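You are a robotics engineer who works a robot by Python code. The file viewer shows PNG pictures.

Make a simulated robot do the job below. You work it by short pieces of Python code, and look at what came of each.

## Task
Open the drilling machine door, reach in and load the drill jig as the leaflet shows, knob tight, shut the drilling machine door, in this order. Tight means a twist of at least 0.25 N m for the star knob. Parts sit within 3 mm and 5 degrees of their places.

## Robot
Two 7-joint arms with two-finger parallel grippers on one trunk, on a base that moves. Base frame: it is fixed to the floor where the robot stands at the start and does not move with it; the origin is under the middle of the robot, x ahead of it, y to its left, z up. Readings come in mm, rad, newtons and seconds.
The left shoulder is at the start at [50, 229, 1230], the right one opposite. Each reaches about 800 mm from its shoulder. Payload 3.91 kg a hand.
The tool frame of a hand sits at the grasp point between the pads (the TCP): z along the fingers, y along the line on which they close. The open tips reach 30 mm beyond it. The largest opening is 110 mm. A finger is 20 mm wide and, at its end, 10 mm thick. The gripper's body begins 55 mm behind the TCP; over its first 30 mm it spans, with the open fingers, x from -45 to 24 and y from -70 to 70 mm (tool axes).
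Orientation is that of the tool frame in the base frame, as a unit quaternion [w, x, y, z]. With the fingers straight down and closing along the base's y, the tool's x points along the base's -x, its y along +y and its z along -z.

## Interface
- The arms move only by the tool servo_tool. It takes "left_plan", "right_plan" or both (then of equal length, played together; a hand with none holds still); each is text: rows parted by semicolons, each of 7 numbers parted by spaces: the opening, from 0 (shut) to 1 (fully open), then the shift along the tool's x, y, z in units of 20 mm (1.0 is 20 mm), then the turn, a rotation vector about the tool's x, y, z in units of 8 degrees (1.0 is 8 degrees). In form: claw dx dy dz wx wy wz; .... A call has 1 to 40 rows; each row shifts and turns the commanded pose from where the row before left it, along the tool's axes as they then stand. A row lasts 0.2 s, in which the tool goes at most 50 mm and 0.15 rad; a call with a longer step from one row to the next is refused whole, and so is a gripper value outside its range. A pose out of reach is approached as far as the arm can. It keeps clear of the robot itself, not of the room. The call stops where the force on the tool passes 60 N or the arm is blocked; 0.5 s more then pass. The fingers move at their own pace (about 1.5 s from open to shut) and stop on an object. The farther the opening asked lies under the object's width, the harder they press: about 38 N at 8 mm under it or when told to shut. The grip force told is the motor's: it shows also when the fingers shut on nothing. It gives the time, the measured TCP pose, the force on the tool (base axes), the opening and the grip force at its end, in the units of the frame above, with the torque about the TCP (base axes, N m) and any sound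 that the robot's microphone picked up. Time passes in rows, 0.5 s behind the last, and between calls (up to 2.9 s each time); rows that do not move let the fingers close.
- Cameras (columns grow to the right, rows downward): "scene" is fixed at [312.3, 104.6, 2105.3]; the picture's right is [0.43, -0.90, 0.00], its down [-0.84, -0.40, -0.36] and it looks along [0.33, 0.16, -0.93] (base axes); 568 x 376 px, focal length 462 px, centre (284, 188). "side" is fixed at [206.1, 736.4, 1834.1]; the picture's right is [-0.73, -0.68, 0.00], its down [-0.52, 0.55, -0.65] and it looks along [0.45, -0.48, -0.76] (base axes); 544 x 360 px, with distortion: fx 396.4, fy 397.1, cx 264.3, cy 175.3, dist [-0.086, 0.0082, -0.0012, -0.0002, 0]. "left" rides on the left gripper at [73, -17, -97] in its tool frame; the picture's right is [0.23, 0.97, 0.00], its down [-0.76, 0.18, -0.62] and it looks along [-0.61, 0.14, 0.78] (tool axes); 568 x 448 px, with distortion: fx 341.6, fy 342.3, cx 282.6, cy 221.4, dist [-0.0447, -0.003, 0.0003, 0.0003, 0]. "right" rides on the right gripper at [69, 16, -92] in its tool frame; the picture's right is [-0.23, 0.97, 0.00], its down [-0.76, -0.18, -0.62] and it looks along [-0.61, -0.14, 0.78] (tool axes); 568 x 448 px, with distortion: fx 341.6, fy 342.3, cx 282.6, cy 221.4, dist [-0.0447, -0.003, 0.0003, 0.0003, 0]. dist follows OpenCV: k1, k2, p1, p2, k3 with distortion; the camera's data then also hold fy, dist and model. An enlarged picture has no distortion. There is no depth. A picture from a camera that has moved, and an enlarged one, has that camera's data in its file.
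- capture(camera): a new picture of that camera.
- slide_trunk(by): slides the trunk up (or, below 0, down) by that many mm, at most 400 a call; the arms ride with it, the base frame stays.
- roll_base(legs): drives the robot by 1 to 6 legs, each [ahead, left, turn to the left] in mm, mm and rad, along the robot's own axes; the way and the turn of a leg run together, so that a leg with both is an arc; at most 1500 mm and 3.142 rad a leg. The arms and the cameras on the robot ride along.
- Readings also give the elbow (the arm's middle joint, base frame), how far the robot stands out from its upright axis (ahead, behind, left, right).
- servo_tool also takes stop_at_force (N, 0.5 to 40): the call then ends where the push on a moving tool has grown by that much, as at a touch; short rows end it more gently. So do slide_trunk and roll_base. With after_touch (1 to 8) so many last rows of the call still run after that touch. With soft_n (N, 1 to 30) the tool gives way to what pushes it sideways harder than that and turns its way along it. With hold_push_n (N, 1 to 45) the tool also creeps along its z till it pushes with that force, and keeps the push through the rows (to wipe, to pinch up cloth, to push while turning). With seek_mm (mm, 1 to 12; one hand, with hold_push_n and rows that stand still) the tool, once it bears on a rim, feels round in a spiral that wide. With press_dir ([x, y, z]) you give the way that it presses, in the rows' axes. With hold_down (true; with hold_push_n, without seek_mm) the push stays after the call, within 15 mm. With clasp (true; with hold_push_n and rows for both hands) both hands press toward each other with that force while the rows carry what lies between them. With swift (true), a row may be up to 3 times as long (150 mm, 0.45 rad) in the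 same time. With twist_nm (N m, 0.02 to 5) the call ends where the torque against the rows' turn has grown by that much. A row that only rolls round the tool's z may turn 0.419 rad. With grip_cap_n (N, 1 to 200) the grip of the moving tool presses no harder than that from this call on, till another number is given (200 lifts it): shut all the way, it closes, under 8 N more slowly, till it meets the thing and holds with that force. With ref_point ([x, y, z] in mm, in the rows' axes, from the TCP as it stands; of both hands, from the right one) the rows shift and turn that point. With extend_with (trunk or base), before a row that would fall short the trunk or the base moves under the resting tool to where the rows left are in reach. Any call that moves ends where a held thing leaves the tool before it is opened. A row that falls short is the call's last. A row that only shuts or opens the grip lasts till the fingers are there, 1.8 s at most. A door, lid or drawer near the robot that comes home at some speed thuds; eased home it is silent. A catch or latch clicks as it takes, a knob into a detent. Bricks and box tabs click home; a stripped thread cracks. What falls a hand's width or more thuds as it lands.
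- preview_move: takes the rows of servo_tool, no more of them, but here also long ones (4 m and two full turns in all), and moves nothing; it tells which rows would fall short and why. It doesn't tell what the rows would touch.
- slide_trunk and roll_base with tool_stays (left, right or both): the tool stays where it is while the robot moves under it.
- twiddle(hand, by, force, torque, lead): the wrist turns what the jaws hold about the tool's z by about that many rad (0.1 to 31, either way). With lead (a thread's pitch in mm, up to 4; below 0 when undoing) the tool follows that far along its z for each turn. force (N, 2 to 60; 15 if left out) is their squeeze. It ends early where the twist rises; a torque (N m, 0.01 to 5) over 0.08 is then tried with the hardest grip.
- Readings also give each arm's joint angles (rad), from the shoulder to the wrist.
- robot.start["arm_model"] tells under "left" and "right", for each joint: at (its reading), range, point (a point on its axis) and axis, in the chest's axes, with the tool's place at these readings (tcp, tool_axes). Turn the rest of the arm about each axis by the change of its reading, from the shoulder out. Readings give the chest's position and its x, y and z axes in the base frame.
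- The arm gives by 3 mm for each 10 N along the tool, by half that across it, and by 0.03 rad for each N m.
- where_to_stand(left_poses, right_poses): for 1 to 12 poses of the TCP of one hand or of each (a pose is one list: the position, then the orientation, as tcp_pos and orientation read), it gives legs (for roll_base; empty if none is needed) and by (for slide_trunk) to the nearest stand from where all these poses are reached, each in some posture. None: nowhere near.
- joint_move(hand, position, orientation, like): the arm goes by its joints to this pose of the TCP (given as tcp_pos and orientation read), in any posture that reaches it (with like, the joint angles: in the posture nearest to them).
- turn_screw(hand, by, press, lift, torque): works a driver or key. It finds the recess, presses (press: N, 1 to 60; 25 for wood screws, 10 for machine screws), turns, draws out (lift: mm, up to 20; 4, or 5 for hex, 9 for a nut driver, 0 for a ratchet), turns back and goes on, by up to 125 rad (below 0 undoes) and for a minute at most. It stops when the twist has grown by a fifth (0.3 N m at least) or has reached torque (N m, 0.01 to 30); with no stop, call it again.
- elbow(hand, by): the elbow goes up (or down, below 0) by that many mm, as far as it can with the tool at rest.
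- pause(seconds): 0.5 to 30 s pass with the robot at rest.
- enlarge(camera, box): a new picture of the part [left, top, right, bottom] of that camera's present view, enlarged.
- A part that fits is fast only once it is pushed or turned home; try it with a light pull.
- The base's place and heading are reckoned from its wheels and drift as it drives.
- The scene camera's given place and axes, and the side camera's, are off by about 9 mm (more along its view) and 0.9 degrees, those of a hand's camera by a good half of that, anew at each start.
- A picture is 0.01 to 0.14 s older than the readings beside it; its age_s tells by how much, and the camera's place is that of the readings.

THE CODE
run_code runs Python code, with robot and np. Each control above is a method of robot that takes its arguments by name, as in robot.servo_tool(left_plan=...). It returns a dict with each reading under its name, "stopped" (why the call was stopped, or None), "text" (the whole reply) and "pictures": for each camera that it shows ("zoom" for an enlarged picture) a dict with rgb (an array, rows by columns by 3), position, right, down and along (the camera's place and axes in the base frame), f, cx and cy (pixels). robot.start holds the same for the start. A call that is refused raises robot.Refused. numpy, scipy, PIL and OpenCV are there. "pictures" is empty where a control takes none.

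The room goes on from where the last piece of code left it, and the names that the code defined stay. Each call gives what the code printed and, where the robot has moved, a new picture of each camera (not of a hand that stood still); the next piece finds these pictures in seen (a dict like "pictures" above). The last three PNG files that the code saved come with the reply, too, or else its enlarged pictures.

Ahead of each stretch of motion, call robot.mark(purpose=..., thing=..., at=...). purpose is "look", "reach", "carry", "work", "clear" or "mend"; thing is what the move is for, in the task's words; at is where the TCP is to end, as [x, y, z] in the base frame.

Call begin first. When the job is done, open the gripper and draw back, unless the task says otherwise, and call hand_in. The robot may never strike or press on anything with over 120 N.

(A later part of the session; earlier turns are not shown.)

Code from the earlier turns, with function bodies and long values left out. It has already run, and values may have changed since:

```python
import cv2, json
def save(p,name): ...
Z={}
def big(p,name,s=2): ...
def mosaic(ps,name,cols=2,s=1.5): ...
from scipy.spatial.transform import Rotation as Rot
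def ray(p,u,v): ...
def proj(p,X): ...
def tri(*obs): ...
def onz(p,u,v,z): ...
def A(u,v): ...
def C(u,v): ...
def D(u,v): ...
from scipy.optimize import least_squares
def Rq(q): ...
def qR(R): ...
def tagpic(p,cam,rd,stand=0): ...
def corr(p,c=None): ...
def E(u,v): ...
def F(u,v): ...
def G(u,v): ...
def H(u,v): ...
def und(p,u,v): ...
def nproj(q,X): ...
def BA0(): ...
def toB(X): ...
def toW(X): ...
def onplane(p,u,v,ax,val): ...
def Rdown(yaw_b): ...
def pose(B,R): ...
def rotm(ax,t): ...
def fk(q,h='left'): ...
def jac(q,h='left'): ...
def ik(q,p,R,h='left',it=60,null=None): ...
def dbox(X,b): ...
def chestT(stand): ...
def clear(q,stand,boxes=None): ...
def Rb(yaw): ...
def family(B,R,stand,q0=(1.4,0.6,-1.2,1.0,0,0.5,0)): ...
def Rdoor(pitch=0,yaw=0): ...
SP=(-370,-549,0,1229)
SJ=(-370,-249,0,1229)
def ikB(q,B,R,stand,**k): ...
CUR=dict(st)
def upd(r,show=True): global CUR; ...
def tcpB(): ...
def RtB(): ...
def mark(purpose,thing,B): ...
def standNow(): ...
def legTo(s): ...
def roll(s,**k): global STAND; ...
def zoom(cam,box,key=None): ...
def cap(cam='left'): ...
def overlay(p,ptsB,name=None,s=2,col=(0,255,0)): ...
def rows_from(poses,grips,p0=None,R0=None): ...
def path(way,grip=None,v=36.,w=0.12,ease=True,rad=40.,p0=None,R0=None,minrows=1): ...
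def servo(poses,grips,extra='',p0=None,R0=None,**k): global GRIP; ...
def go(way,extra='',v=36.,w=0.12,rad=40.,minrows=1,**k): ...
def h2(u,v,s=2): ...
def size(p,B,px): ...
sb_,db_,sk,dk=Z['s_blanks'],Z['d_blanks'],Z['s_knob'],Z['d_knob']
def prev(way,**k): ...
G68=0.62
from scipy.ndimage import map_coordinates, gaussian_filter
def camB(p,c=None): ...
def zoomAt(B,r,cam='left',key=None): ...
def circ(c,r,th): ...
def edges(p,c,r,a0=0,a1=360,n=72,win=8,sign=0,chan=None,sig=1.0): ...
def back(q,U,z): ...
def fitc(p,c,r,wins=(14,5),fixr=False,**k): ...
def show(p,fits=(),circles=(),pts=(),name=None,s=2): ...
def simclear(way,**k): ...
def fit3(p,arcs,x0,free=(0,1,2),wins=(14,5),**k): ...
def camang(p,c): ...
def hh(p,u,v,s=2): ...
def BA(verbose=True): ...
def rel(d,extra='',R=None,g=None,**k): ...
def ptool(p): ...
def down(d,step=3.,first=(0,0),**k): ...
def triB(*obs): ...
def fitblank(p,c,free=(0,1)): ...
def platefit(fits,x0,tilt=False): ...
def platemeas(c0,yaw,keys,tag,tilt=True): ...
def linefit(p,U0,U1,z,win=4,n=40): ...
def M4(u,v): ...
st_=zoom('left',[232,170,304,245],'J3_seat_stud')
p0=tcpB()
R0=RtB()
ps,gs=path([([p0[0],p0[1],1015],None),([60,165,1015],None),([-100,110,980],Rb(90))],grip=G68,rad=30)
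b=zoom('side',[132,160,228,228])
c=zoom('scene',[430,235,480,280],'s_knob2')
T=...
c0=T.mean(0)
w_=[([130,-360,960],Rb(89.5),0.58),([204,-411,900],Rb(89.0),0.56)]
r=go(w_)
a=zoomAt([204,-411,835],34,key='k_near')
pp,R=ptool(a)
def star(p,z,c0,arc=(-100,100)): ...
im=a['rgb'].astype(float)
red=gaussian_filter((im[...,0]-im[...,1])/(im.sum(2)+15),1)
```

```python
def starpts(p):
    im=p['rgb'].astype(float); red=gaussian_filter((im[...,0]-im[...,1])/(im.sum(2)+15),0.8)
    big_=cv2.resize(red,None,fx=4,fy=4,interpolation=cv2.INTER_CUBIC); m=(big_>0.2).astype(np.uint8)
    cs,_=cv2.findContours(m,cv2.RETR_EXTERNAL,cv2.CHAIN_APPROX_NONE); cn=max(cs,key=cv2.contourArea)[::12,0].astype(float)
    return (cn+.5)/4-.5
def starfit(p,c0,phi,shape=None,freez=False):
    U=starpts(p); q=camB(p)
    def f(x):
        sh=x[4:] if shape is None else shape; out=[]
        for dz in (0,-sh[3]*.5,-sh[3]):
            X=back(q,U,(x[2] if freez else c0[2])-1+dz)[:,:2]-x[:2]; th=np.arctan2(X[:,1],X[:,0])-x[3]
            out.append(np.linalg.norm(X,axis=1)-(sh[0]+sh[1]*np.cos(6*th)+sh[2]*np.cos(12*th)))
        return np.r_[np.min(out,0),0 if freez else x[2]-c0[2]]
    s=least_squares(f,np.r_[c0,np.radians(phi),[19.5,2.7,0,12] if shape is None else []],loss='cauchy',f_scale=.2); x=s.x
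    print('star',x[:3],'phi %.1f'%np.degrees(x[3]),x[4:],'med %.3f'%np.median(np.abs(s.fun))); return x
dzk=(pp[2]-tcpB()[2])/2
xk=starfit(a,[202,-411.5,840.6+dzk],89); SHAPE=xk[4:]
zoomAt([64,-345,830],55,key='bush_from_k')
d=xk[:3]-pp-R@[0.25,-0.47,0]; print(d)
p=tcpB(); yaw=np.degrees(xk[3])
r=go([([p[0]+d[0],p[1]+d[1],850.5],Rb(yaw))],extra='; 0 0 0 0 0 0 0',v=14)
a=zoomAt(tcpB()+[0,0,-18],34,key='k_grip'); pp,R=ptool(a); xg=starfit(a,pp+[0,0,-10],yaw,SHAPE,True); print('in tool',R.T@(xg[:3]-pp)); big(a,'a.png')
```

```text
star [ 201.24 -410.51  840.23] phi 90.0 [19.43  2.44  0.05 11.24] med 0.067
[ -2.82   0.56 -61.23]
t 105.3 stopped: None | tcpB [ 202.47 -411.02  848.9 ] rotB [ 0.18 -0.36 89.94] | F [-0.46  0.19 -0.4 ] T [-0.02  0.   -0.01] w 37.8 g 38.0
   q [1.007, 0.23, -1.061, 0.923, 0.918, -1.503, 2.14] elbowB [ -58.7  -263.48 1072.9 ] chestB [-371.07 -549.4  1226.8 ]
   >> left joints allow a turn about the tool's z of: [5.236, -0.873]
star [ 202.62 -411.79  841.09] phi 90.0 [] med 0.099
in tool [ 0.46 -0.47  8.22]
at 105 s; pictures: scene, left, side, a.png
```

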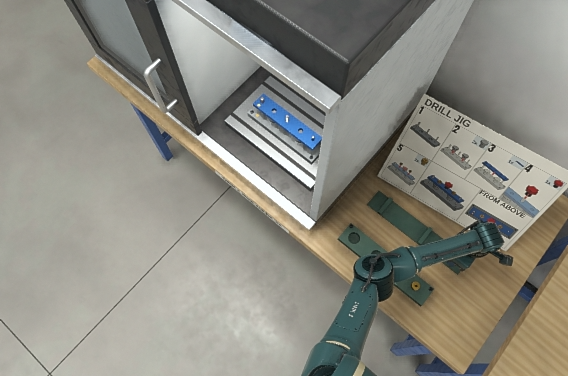

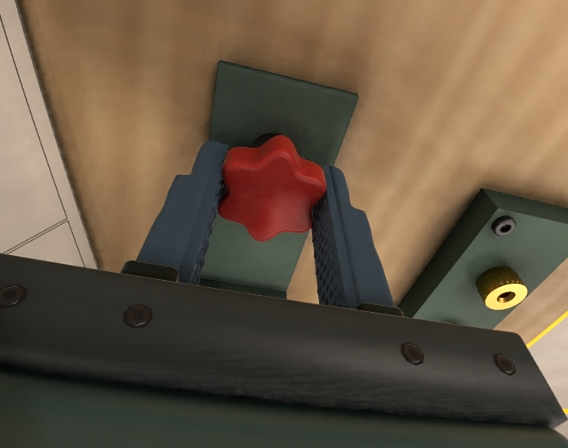

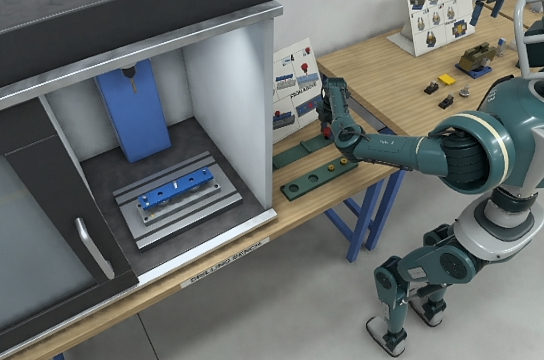

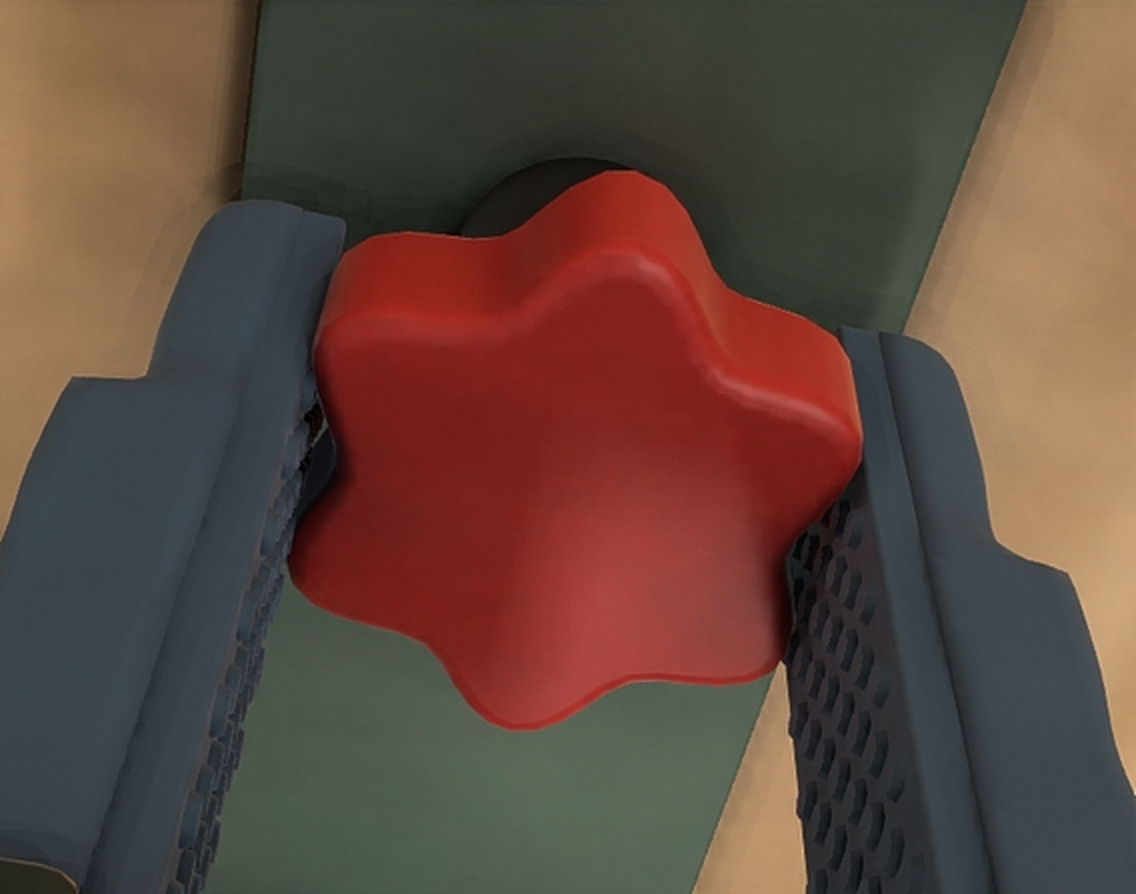

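```python
KN=R.T@(xg[:3]-pp); KGRIP_Z=(pp[2]+tcpB()[2])/2
mark('carry','star knob',[177,190,1003])
p=tcpB()
w_=[([p[0],p[1],895],None),([40,-300,950],None),([-100,-160,975],Rb(90))]
r=go(w_,rad=35)
if not r['stopped']: r=roll(SJ)
if not r['stopped']:
    w_=[([60,175,1050],Rb(90)),([177,190,1055],None)]
    if simclear(w_)>40: r=go(w_)
L=cap(); Z['J4_full']=L
```

```text
t 108.5 stopped: None | tcpB [-100.94 -158.76  975.8 ] rotB [ 0.11  0.14 89.94] | F [0.72 0.4  0.  ] T [ 0.01 -0.02  0.03] w 37.8 g 38.7
   q [0.459, 1.803, -0.826, 2.32, 1.485, -1.171, 2.189] elbowB [-335.3   -11.56 1284.2 ] chestB [-371.19 -549.33 1226.6 ]
   >> left joints allow a turn about the tool's z of: [5.061, -0.698]
leg [1.9, 300.3, -0.0044]
t 111.6 stopped: None | tcpB [-98.48 143.66 976.  ] rotB [ 0.11  0.14 89.77] | F [ 0.39 -0.31 -1.  ] T [-0.02  0.01  0.  ] w 37.8 g 37.5
   q [0.459, 1.799, -0.824, 2.318, 1.485, -1.175, 2.19] elbowB [-335.23  288.96 1283.4 ] chestB [-370.57 -244.72 1227.2 ]
min clear 94  max ik err 0.0 q [ 1.17  0.81 -0.73  1.12  1.06 -1.91  1.67] elbow [-109.55  200.14 1154.22]
t 114.1 stopped: None | tcpB [ 177.32  189.34 1055.6 ] rotB [ 0.11  0.14 89.68] | F [-0.8  -0.11 -0.4 ] T [-0.04 -0.01 -0.01] w 37.8 g 38.1
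   q [1.229, 0.846, -0.852, 1.107, 1.15, -1.864, 1.684] elbowB [-110.18  204.5  1165.8 ] chestB [-368.19 -247.39 1227.3 ]
   >> left joints allow a turn about the tool's z of: [4.712, -1.396]
at 114 s; pictures: scene, right, left, side
```

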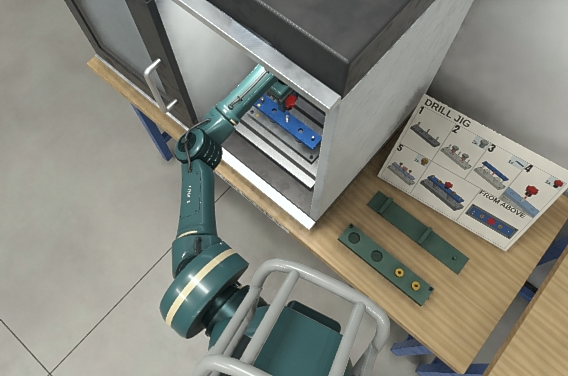

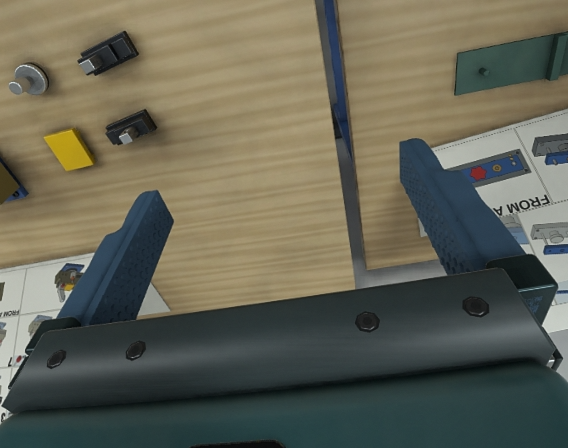

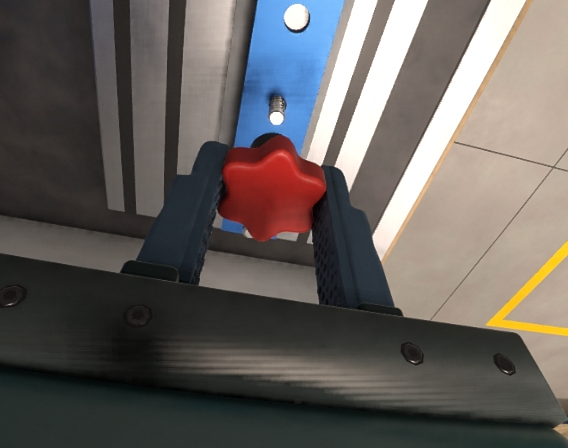

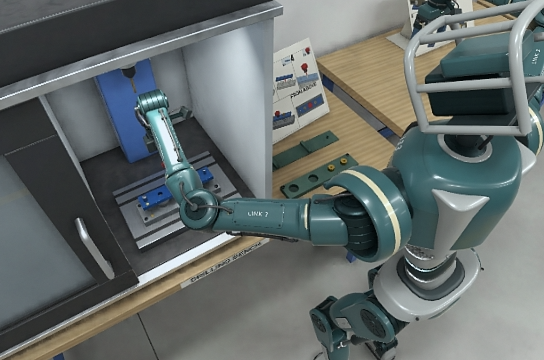

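```python
pp,R=ptool(L); dz=(pp[2]-tcpB()[2])/2; print(pp,dz,np.degrees(Rot.from_matrix(R@Rb(90).T).as_rotvec()))
a=zoom('left',[232,85,318,160],'J4_stud'); b=zoom('left',[260,0,336,58],'J4_h4')
zs=959.7+dz; zp=937.9+dz
fs=fitc(a,onplane(L,276.5,117,2,zs),3.98,wins=(14,4,3),sign=-1); print('stud',fs['c'],fs['r'],fs['n'])
fh=fitc(b,onplane(L,297,17.5,2,zp),7.28,wins=(14,4,3),chan=[-1,0,1],sign=1); print('h4',fh['c'],fh['r'],fh['n'])
f3=fitc(a,[fs['c'][0],fs['c'][1],zp],5.79,a0=190,a1=330,wins=(8,4,3),chan=[-.3,0,1],sign=1,fixr=True); print('h3',f3['c'],f3['n'])
for h_ in (-44,-45.4):
    fk_=fitc(a,pp+R@[KN[0],KN[1],-h_],11,a0=258,a1=325,wins=(12,4,3),sign=1,chan=[0,0,1],fixr=True); print('hub',fk_['c'],R.T@(fk_['c']-pp),fk_['n'])
k_=zoomAt(pp+[0,0,-18],34); xg=starfit(k_,pp+[0,0,-8.2],90,SHAPE,True); print('in tool',R.T@(xg[:3]-pp))
mosaic([dict(rgb=show(a,[fs,f3,fk_],s=1.5)),dict(rgb=show(b,[fh],s=1.5))],'m.png',s=1)
```

```text
[ 177.59  190.28 1054.33] -0.6343806130174698 [-0.04  0.17 -0.13]
stud [176.22 191.31 959.07] 3.9688389963652844 (72, 72)
h4 [175.94 141.13 937.27] 7.294264493616764 (72, 72)
h3 [175.89 191.01 937.27] (72, 72)
hub [ 177.98  188.89 1010.33] [ 1.36 -0.52 44.  ] (72, 72)
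hub [ 177.9   189.5  1008.93] [ 0.75 -0.44 45.4 ] (72, 72)
star [ 177.88  190.19 1045.5 ] phi 89.8 [] med 0.151
in tool [ 0.08 -0.31  8.83]
at 114 s; pictures: m.png
```

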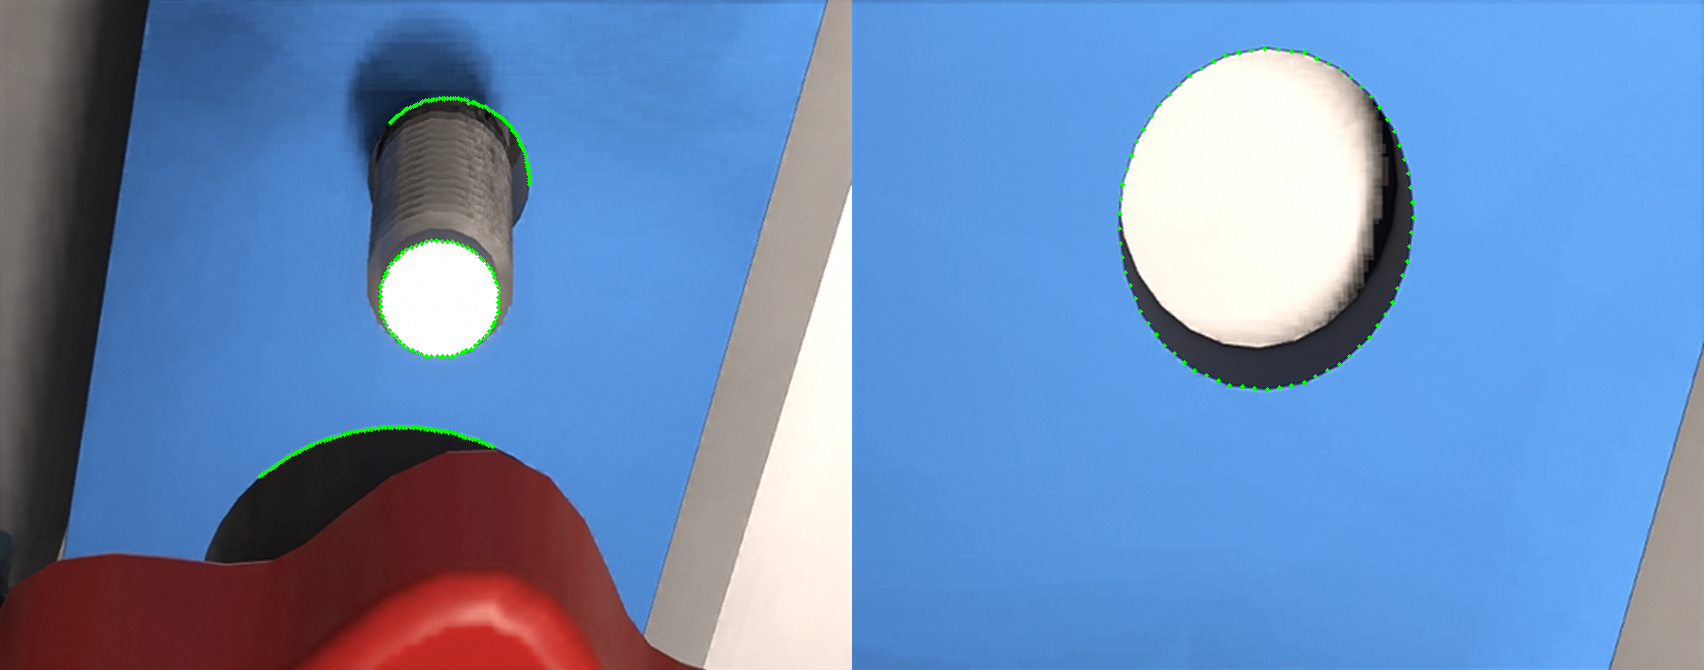

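```python
H4S=fs['c'][:2]-fh['c'][:2]; KN=np.array([0.4,-0.45,46.])
p=tcpB(); p[2]=(p[2]+pp[2])/2; p=tcpB()
r=go([(p+[-1.7,1.5,-22],Rb(89.8)),(p+[-1.7,1.5,-43],None)],v=14)
def h4meas(tag,c0):
    L=cap(); pp,R=ptool(L); dz=(pp[2]-tcpB()[2])/2
    b=zoomAt([c0[0],c0[1],937.9],16,key=tag); fh=fitc(b,[c0[0],c0[1],937.9+dz],7.28,wins=(25,5,3),chan=[-1,0,1],sign=1); print('hole',fh['c'],fh['r'],fh['n'],'tool',pp,np.degrees(Rot.from_matrix(R@Rb(90).T).as_rotvec()))
    return fh,pp,R
fh,pp,R=h4meas('J4_h4low',[176,141])
d=fh['c'][:2]+H4S-(pp+R@KN)[:2]; print('offset',d)
if fh['n'][0]>65 and np.abs(d).max()<2:
    r=down(20,step=2,first=d,stop_at_force=6)
```

```text
t 115.5 stopped: None | tcpB [ 175.1   191.43 1010.9 ] rotB [-0.24 -0.16 90.1 ] | F [-0.98  0.56 -0.4 ] T [-0.04 -0.04 -0.01] w 37.8 g 38.5
   q [1.131, 0.857, -0.845, 1.124, 1.143, -1.772, 1.689] elbowB [-122.32  206.52 1145.  ] chestB [-368.31 -247.32 1227.3 ]
   >> left joints allow a turn about the tool's z of: [4.712, -1.396]
hole [175.19 139.79 938.16] 7.274599264838137 (72, 72) tool [ 174.56  190.54 1011.42] [-0.02 -0.28  0.03]
offset [ 0.23 -0.15]
t 117.8 stopped: None | tcpB [176.74 190.32 990.7 ] rotB [ 0.02 -0.13 90.1 ] | F [-0.37  0.62 -0.4 ] T [0.02 0.07 0.  ] w 37.8 g 37.9
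   q [1.096, 0.85, -0.848, 1.108, 1.133, -1.731, 1.681] elbowB [-123.41  206.33 1139.1 ] chestB [-368.09 -247.36 1227.2 ]
   >> left joints allow a turn about the tool's z of: [4.712, -1.396]
at 118 s; pictures: scene, left, side, 217_zoom.png
```

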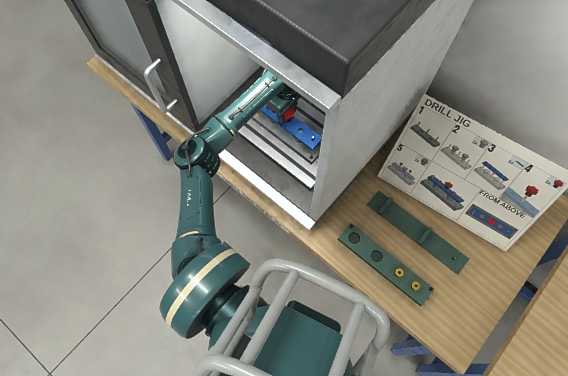

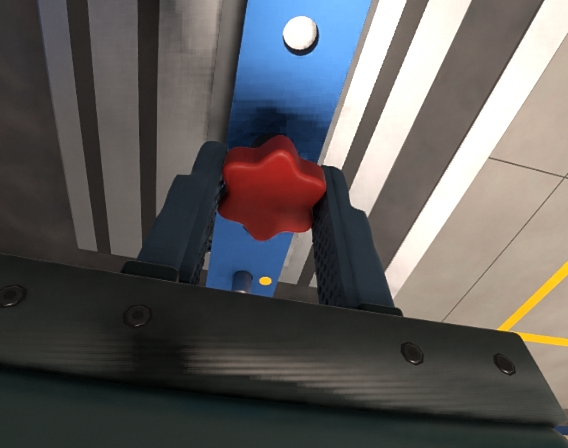

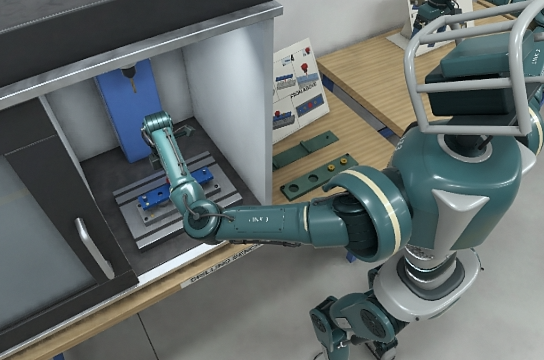

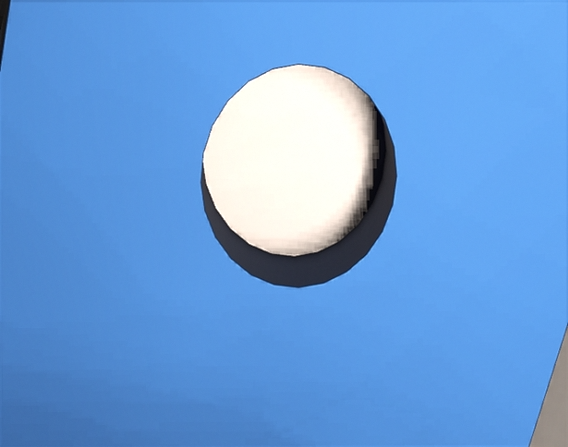

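```python
r=down(9,step=1.0,stop_at_force=4)
fh,pp,R=h4meas('J4_h4low2',[176,140.5]); print('offset',fh['c'][:2]+H4S-(pp+R@KN)[:2])
k_=zoomAt(pp+[0,0,-18],34); xg=starfit(k_,pp+[0,0,-8.2],90,SHAPE,True); print('in tool',R.T@(xg[:3]-pp))
a=zoom('scene',[262,95,318,140]); b=zoom('side',[140,160,215,215]); mosaic([a,b],'m.png')
```

```text
t 119.2 stopped: stopped in row 4 (left hand): the force on the tool changed by as much as was asked; the commanded pose now lies on the row's line, as far along as the tool got | tcpB [175.23 190.95 989.1 ] rotB [ 0.03 -0.25 90.1 ] | F [-0.47  0.6   0.4 ] T [0.16 0.1  0.01] w 37.8 g 37.6
   q [1.094, 0.848, -0.848, 1.11, 1.131, -1.73, 1.682] elbowB [-123.41  206.33 1139.1 ] chestB [-368.17 -247.49 1227.2 ]
   >> left joints allow a turn about the tool's z of: [4.712, -1.396]
   >> stopped in row 4 (left hand): the force on the tool changed by as much as was asked; the commanded pose now lies on the row's line, as far along as the tool got
hole [175.34 140.09 938.32] 7.304786551842284 (72, 72) tool [175.1  191.01 989.94] [ 0.18 -0.08  0.11]
offset [ 0.   -0.49]
star [175.46 191.03 980.93] phi 90.1 [] med 0.113
in tool [ 0.01 -0.35  9.01]
at 119 s; pictures: scene, side, m.png
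```

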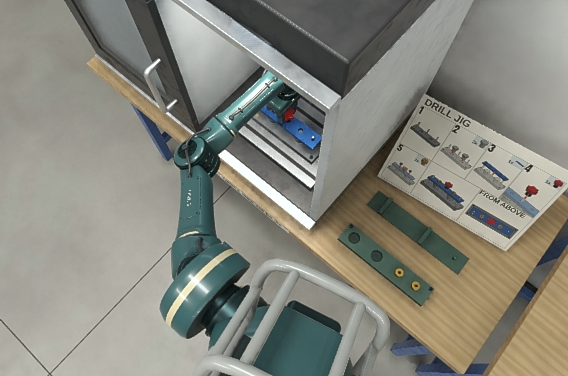

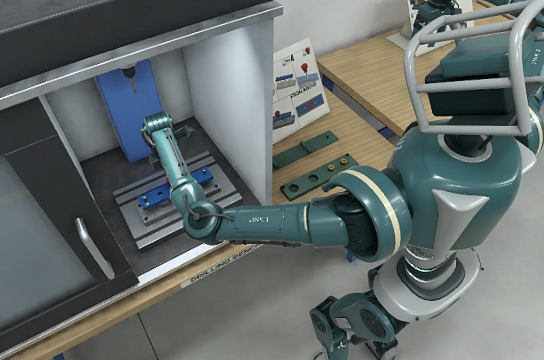

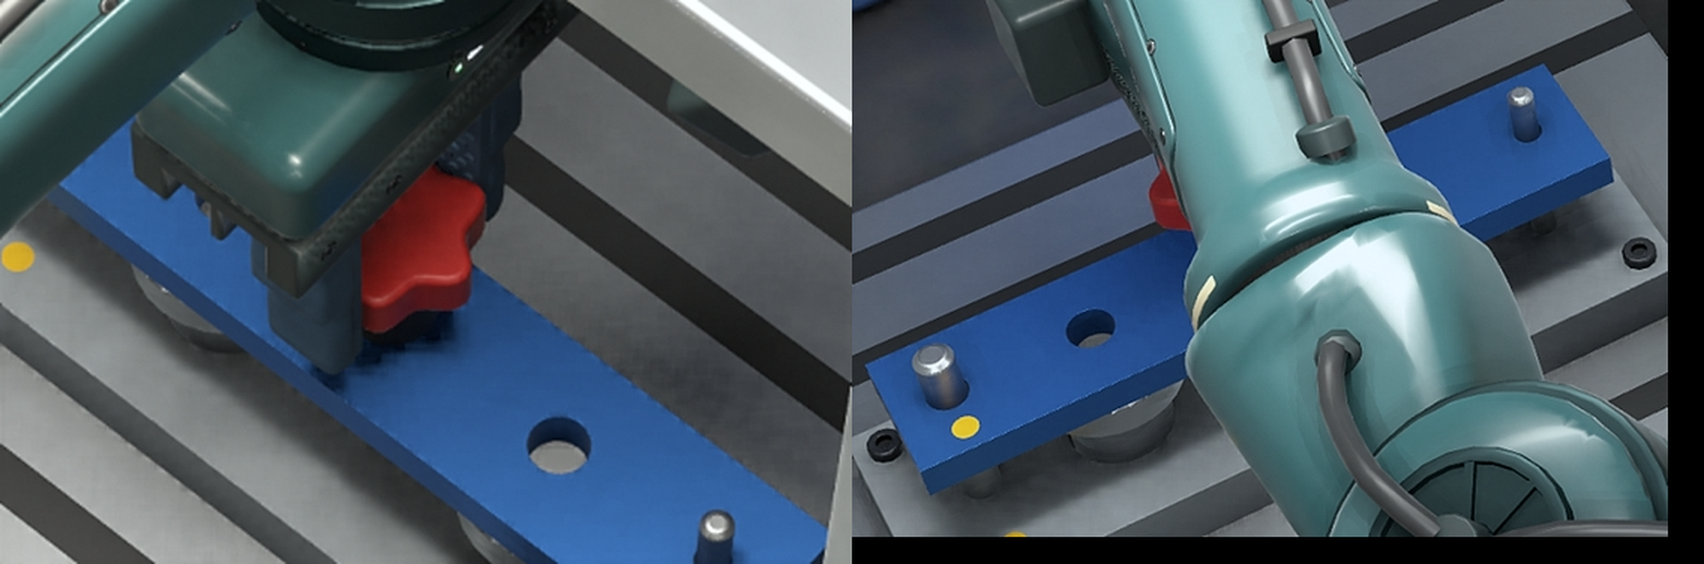

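```python
p=tcpB()
mark('work','star knob',[p[0],p[1],p[2]-6])
r=upd(robot.twiddle(hand='left',by=31,force=20,torque=0.4,lead=1.5))
print(r['text'])
```

```text
t 180.6 stopped: None | tcpB [174.92 189.42 983.9 ] rotB [  -0.85    0.22 -160.25] | F [-0.13 -0.66  0.7 ] T [-0.02  0.01  0.05] w 58.8 g 0.2
   q [1.049, 0.812, -0.756, 1.094, 1.059, -1.766, -2.707] elbowB [-119.66  198.95 1128.3 ] chestB [-368.29 -247.42 1227.3 ]
   >> fingers rolled: 20.071
   >> strokes: 7
clock: 180.6
left_tcp_pos: [895.1, 391.8, 983.9]
left_orientation: [-0.002, 0.999, 0.041, -0.005]
left_wrist_force: [-0.3, -0.6, 0.7]
left_mean force: [-0.02, -0.01, -0.08]
left_wrist_torque: [-0.02, 0.02, 0.05]
left_width: 58.8
left_grasp_force: 0.2
left_joint angles: [1.049, 0.812, -0.756, 1.094, 1.059, -1.766, -2.707]
left_elbow: [613.1, 477.5, 1128.3]
right_tcp_pos: [595.2, -426.2, 1200.3]
right_orientation: [0.0, 0.13, 0.991, 0.0]
right_wrist_force: [1.1, 0.8, 0.0]
right_mean force: [-0.05, 0.02, 0.04]
right_wrist_torque: [0.02, 0.0, -0.03]
right_width: 109.8
right_grasp_force: 0.1
right_joint angles: [-0.562, 2.229, 0.545, 1.4, 2.128, -1.552, 0.18]
right_elbow: [301.9, -382.9, 1384.0]
trunk travel left (down, up): [-447.0, 56.0]
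robot x, y, heading: [256.1, 110.1, -0.261]
stands out: [637.0, 295.0, 515.0, 537.0]
chest position: [257.1, 111.0, 1227.3]
chest axes: [[0.9659, -0.2588, 0.0], [0.2588, 0.9659, 0.0], [0.0, 0.0, 1.0]]
fingers rolled: 20.071
strokes: 7
at 181 s; pictures: scene, left, side
```

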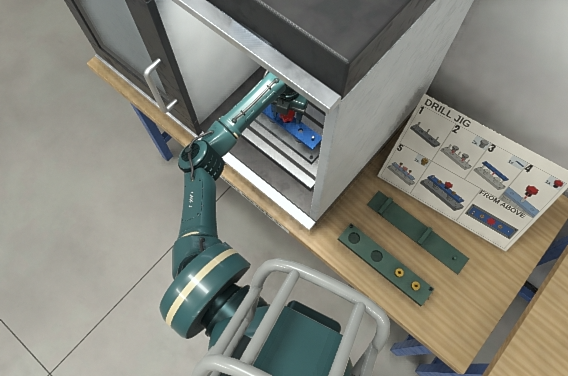

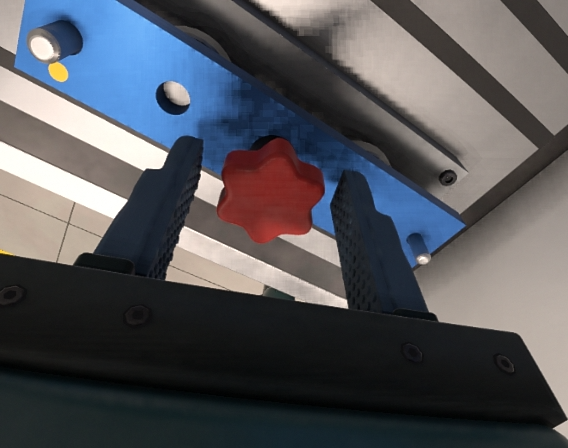

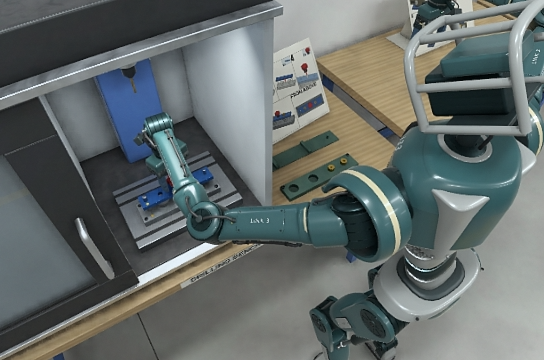

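```python
GRIP=CUR['left_width']/110.2
L=cap(); pp,R=ptool(L)
k_=zoomAt(pp+[0,0,-18],36); yw=np.degrees(np.arctan2(R[1,0],R[0,0])); xg=starfit(k_,pp+[0,0,-8.5],yw,SHAPE,True); print('in tool',R.T@(xg[:3]-pp),pp)
b=zoomAt([175.5,240.5,937.9],16); f=fitc(b,onplane(L,173,97,2,938),7.28,wins=(25,5,3),chan=[-1,0,1],sign=1); print(f['c'],f['r'],f['n'])
a=zoom('scene',[262,95,318,140]); b2=zoom('side',[140,160,215,215]); mosaic([a,b2,k_,b],'m.png')
```

```text
star [173.42 189.15 975.61] phi 19.9 [] med 0.138
in tool [-1.09 -0.5   8.44] [174.72 189.05 984.03]
[173.85 239.17 938.  ] 7.279732468061952 (72, 72)
at 181 s; pictures: m.png
```

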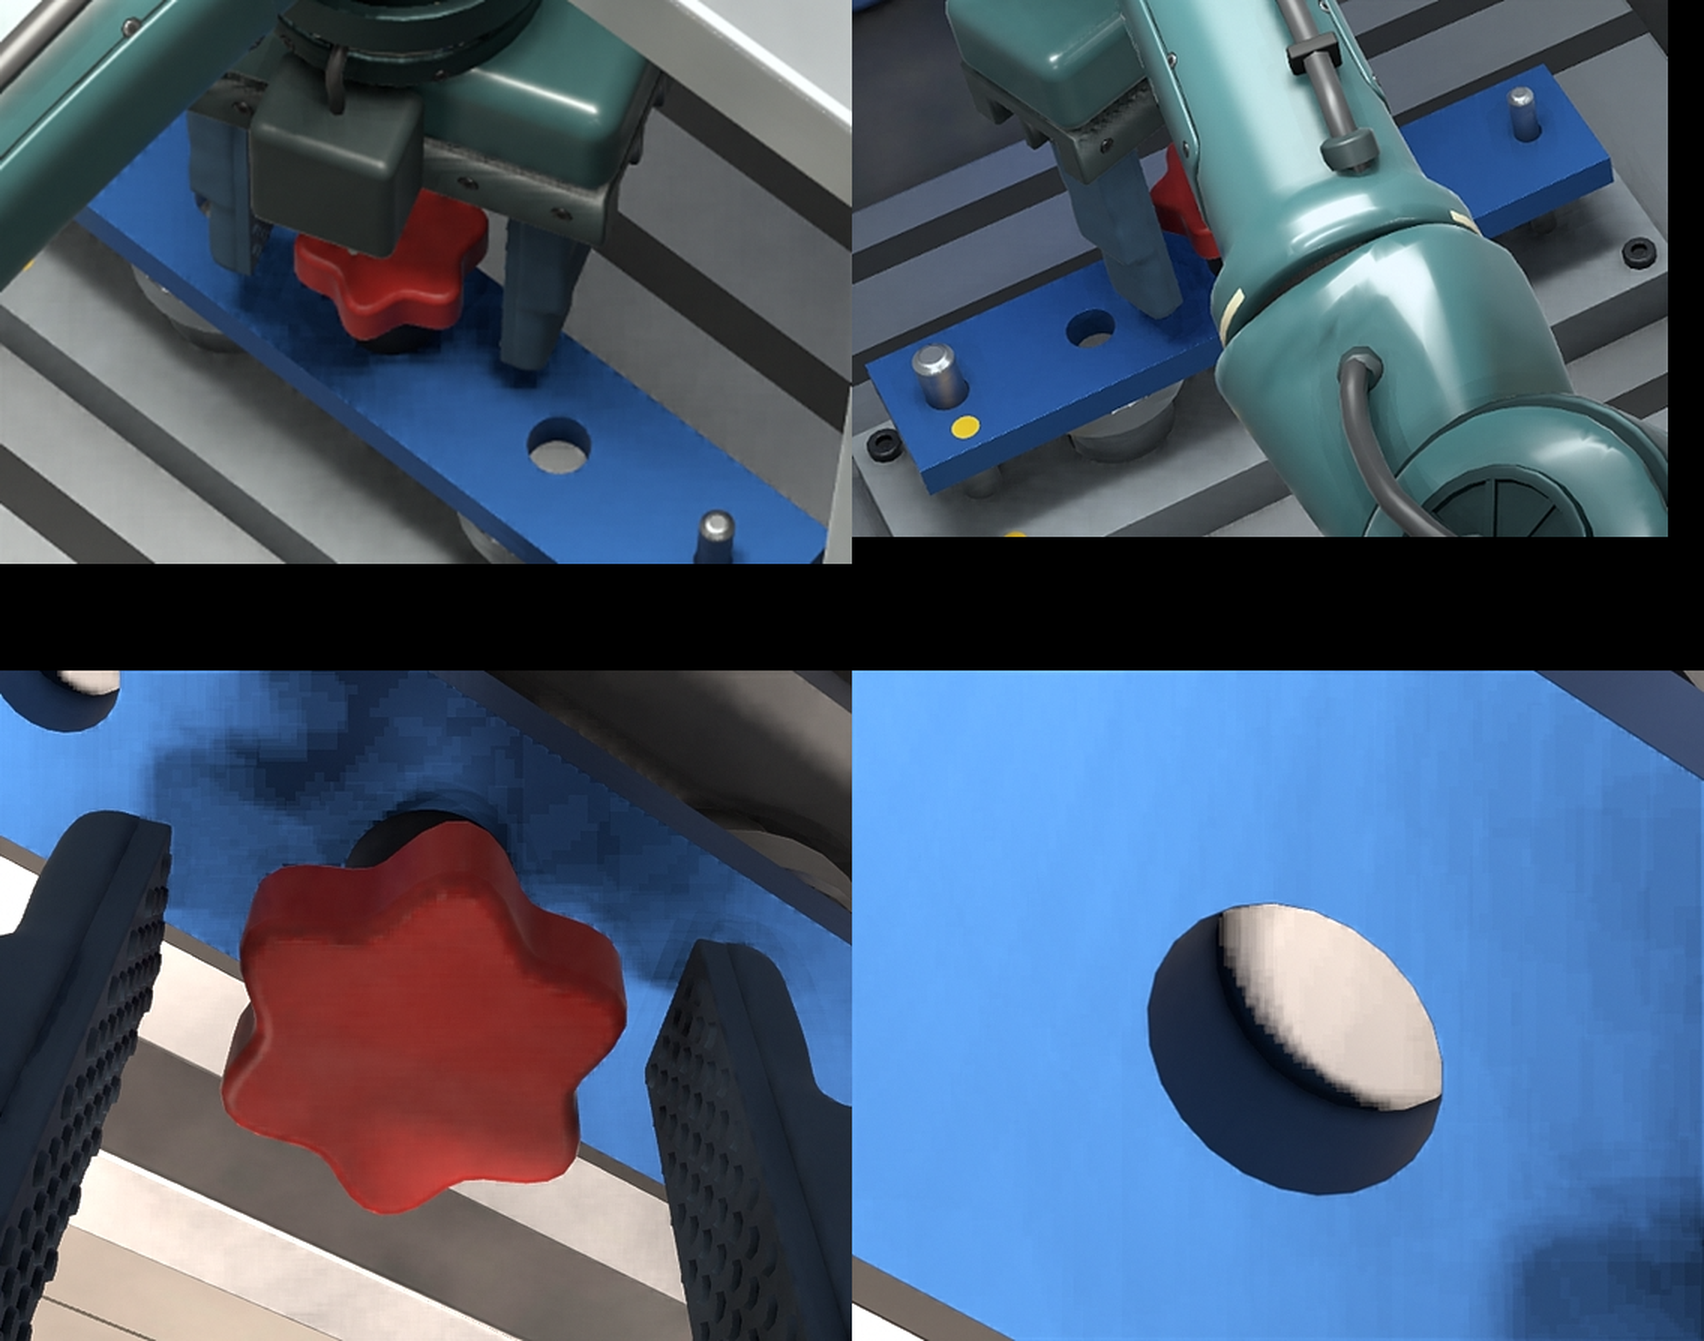

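```python
r=upd(robot.twiddle(hand='left',by=12,force=20,torque=0.4,lead=1.5))
GRIP=CUR['left_width']/110.2
L=cap(); pp,R=ptool(L)
k_=zoomAt(pp+[0,0,-18],36); yw=np.degrees(np.arctan2(R[1,0],R[0,0])); xg=starfit(k_,pp+[0,0,-8.5],yw,SHAPE,True); print('in tool',R.T@(xg[:3]-pp),pp,yw)
```

```text
t 215.4 stopped: the twist at the wrist rose to the torque asked for | tcpB [175.85 191.32 983.8 ] rotB [ -0.8    1.19 -93.18] | F [-0.36 -0.2  -0.2 ] T [-0.03  0.02  0.02] w 58.8 g 0.0
   q [0.986, 0.737, -0.572, 1.077, 0.901, -1.843, -1.592] elbowB [-114.12  184.5  1109.8 ] chestB [-368.19 -247.39 1227.3 ]
   >> fingers rolled: 5.411
   >> strokes: 4
   >> stopped: the twist at the wrist rose to the torque asked for
star [173.15 186.88 974.42] phi 86.5 [] med 0.084
in tool [-1.7  -0.77  8.73] [174.2  188.48 983.14] 86.89942707607692
at 215 s; pictures: scene, left, side, 241_zoom.png
```

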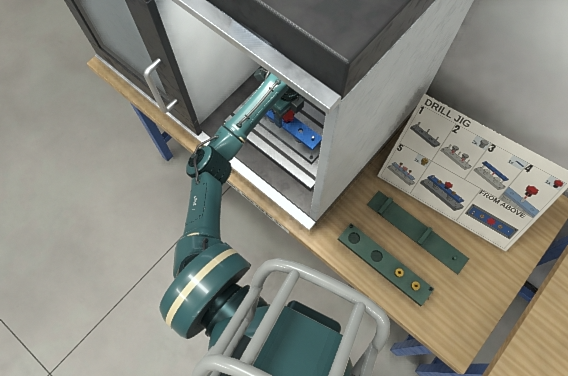

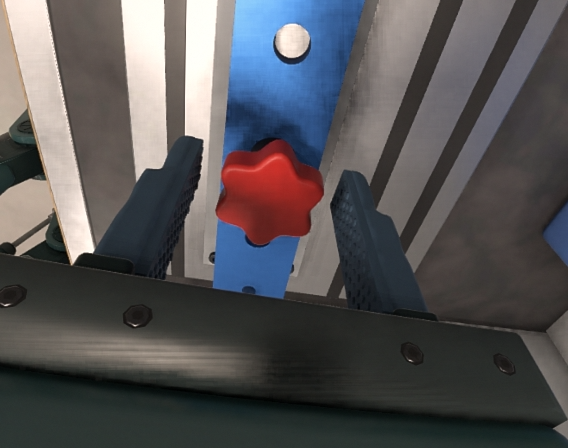

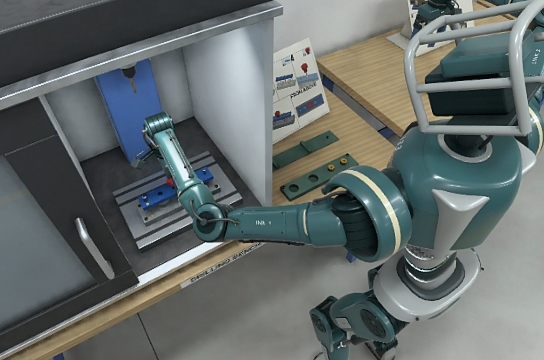

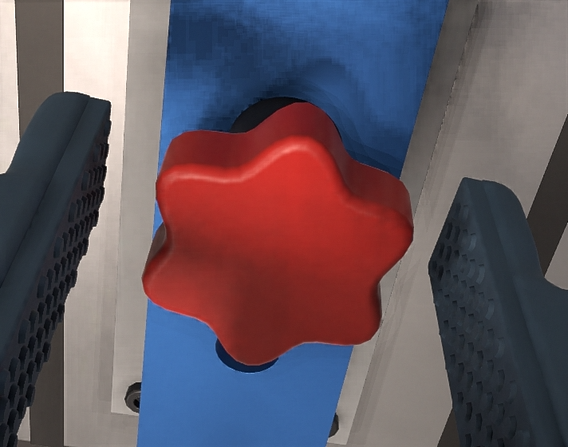

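```python
b=zoomAt([174,238,937.9],16); f=fitc(b,onplane(L,293,44,2,937.6),7.28,wins=(25,5,3),chan=[-1,0,1],sign=1); print('h2',f['c'],f['r'],f['n'])
for z in (937.6,938.6):
    fk_=fitc(k_,[f['c'][0],f['c'][1]-50,z],11,a0=78,a1=140,wins=(10,4,3),sign=1,chan=[0,0,1],fixr=True); print('hub',fk_['c']-f['c'],fk_['n'])
mark('clear','star knob',[-100,120,985])
p0=tcpB()
r=go([([p0[0],p0[1],1025],None,GRIP),([60,160,1025],Rb(-90),0.45),([-100,120,985],Rb(-90),0.38)],rad=30)
if not r['stopped']:
    mark('reach','first bush',[64,-315,851])
    r=roll(SP)
a=zoom('scene',[235,88,330,168]); b=zoom('side',[132,155,228,228]); mosaic([a,b],'m.png')
w_=[([30,-295,940],Rb(-90)),([64,-315,895],Rb(-90))]
simclear(w_+[([64,-315,851],None)])
```

```text
h2 [172.78 237.41 937.6 ] 7.312407767373603 (72, 72)
hub [  0.35 -50.18   0.  ] (67, 71)
hub [  0.34 -49.73   1.  ] (67, 71)
t 218.1 stopped: None | tcpB [-99.7  118.16 984.8 ] rotB [  0.14  -0.11 -89.9 ] | F [-0.61 -0.06  0.2 ] T [-0.02  0.03  0.02] w 41.9 g 0.0
   q [0.419, 1.761, -0.73, 2.377, 1.47, -1.234, -0.852] elbowB [-326.98  290.25 1275.1 ] chestB [-369.83 -245.14 1226.4 ]
   >> left joints allow a turn about the tool's z of: [2.094, -3.84]
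leg [-0.3, -303.9, -0.0008]
t 221.4 stopped: None | tcpB [ -98.15 -184.93  984.1 ] rotB [  0.02  -0.13 -89.74] | F [0.02 0.32 0.5 ] T [-0.04 -0.02 -0.01] w 41.9 g 0.1
   q [0.419, 1.761, -0.728, 2.377, 1.471, -1.234, -0.852] elbowB [-325.78  -14.59 1276.5 ] chestB [-367.65 -550.55 1227.4 ]
min clear 119  max ik err 0.0 q [ 0.62  0.73 -0.88  1.73  0.92 -1.62 -0.83] elbow [-169.19 -125.2  1038.31]
at 221 s; pictures: scene, right, left, side, m.png
```

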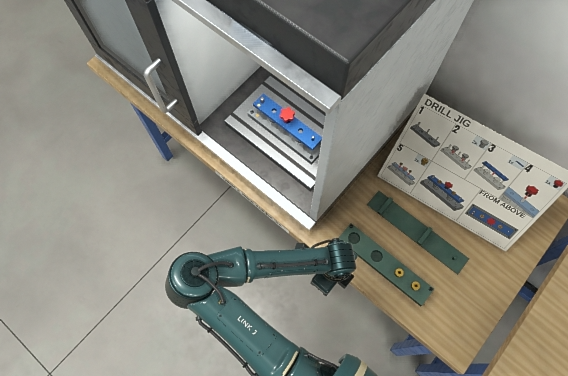

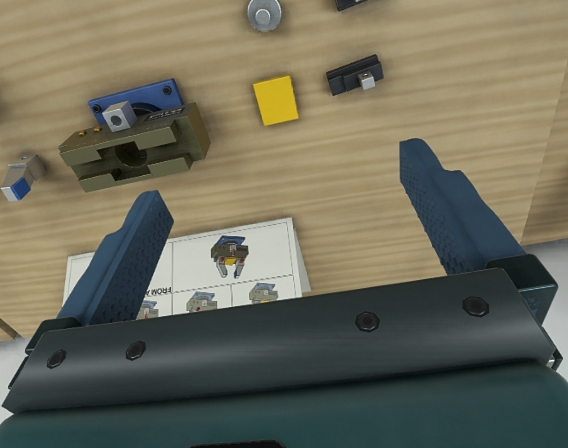

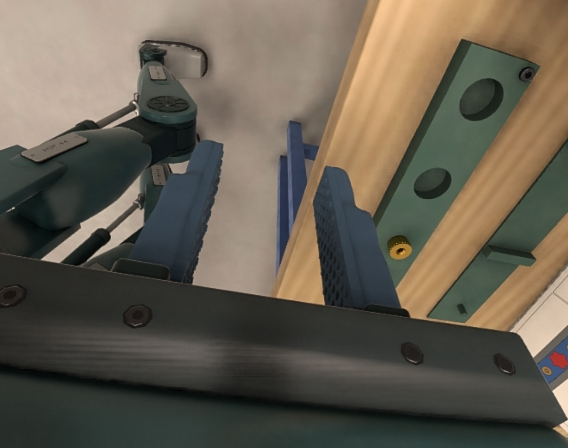

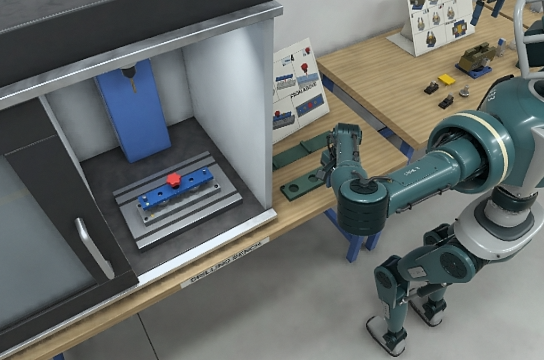

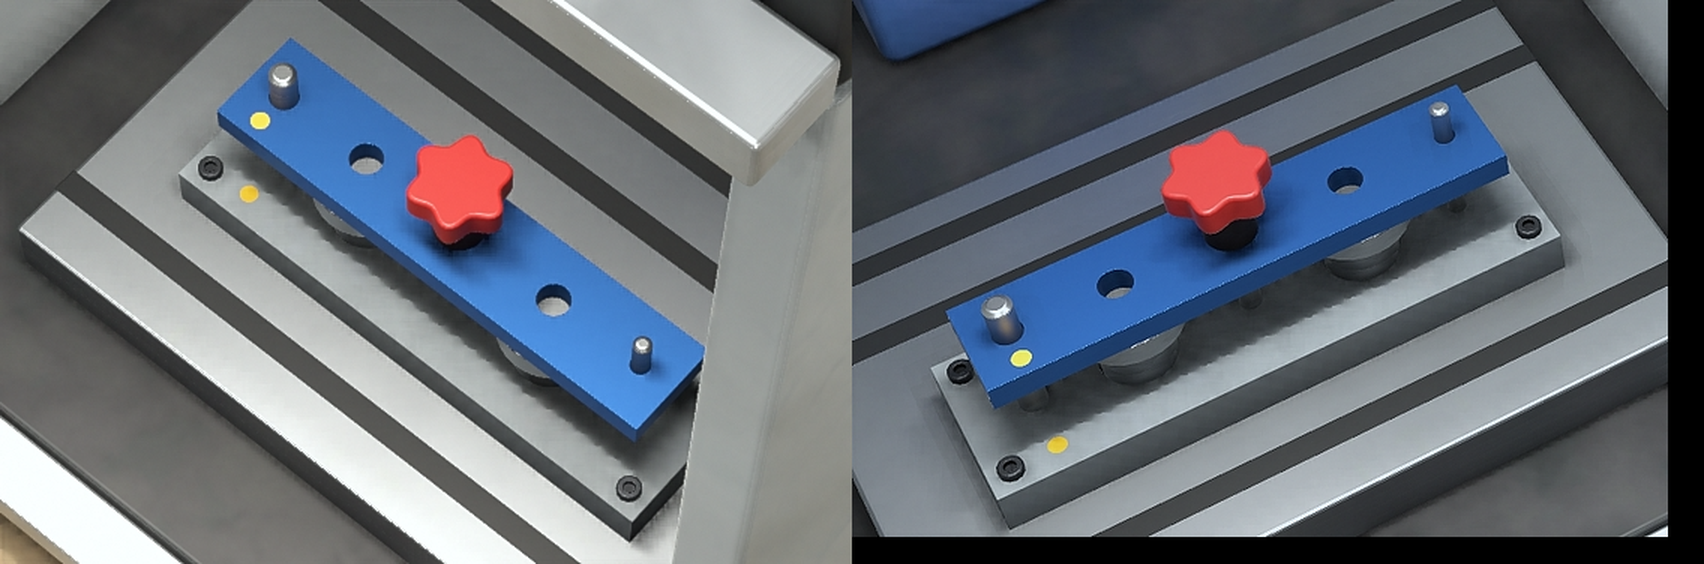

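```python
L=cap(); cb=onplane(L,400.5,250,2,830.3); print(cb)
cb=0.5*cb+0.5*np.array([64,-315,830.3])
r=go([([30,-295,940],Rb(-90)),([cb[0],cb[1],890],Rb(-90))])
def bushmeas(c0,tag,zfix=None):
    a=zoomAt(np.array(c0)-[0,0,4],20,key=tag); pp,R=ptool(a); dz=(pp[2]-tcpB()[2])/2
    im=a['rgb'].astype(float); return a,pp,R,dz
a,pp,R,dz=bushmeas(cb,'bu1_near')
show(a,circles=[(cb,11.7),(cb-[0,0,12],11.7)],name='a.png')
```

```text
[  61.71 -314.23  830.3 ]
t 223.6 stopped: None | tcpB [  62.08 -317.16  889.2 ] rotB [ -0.13  -0.02 -89.81] | F [-0.68 -0.18  0.4 ] T [0.02 0.01 0.  ] w 41.9 g 0.1
   q [0.681, 0.764, -0.871, 1.806, 0.988, -1.696, -0.791] elbowB [-161.83 -117.14 1054.2 ] chestB [-367.49 -551.54 1226.  ]
   >> left joints allow a turn about the tool's z of: [2.269, -4.014]
at 224 s; pictures: scene, left, side, a.png
```

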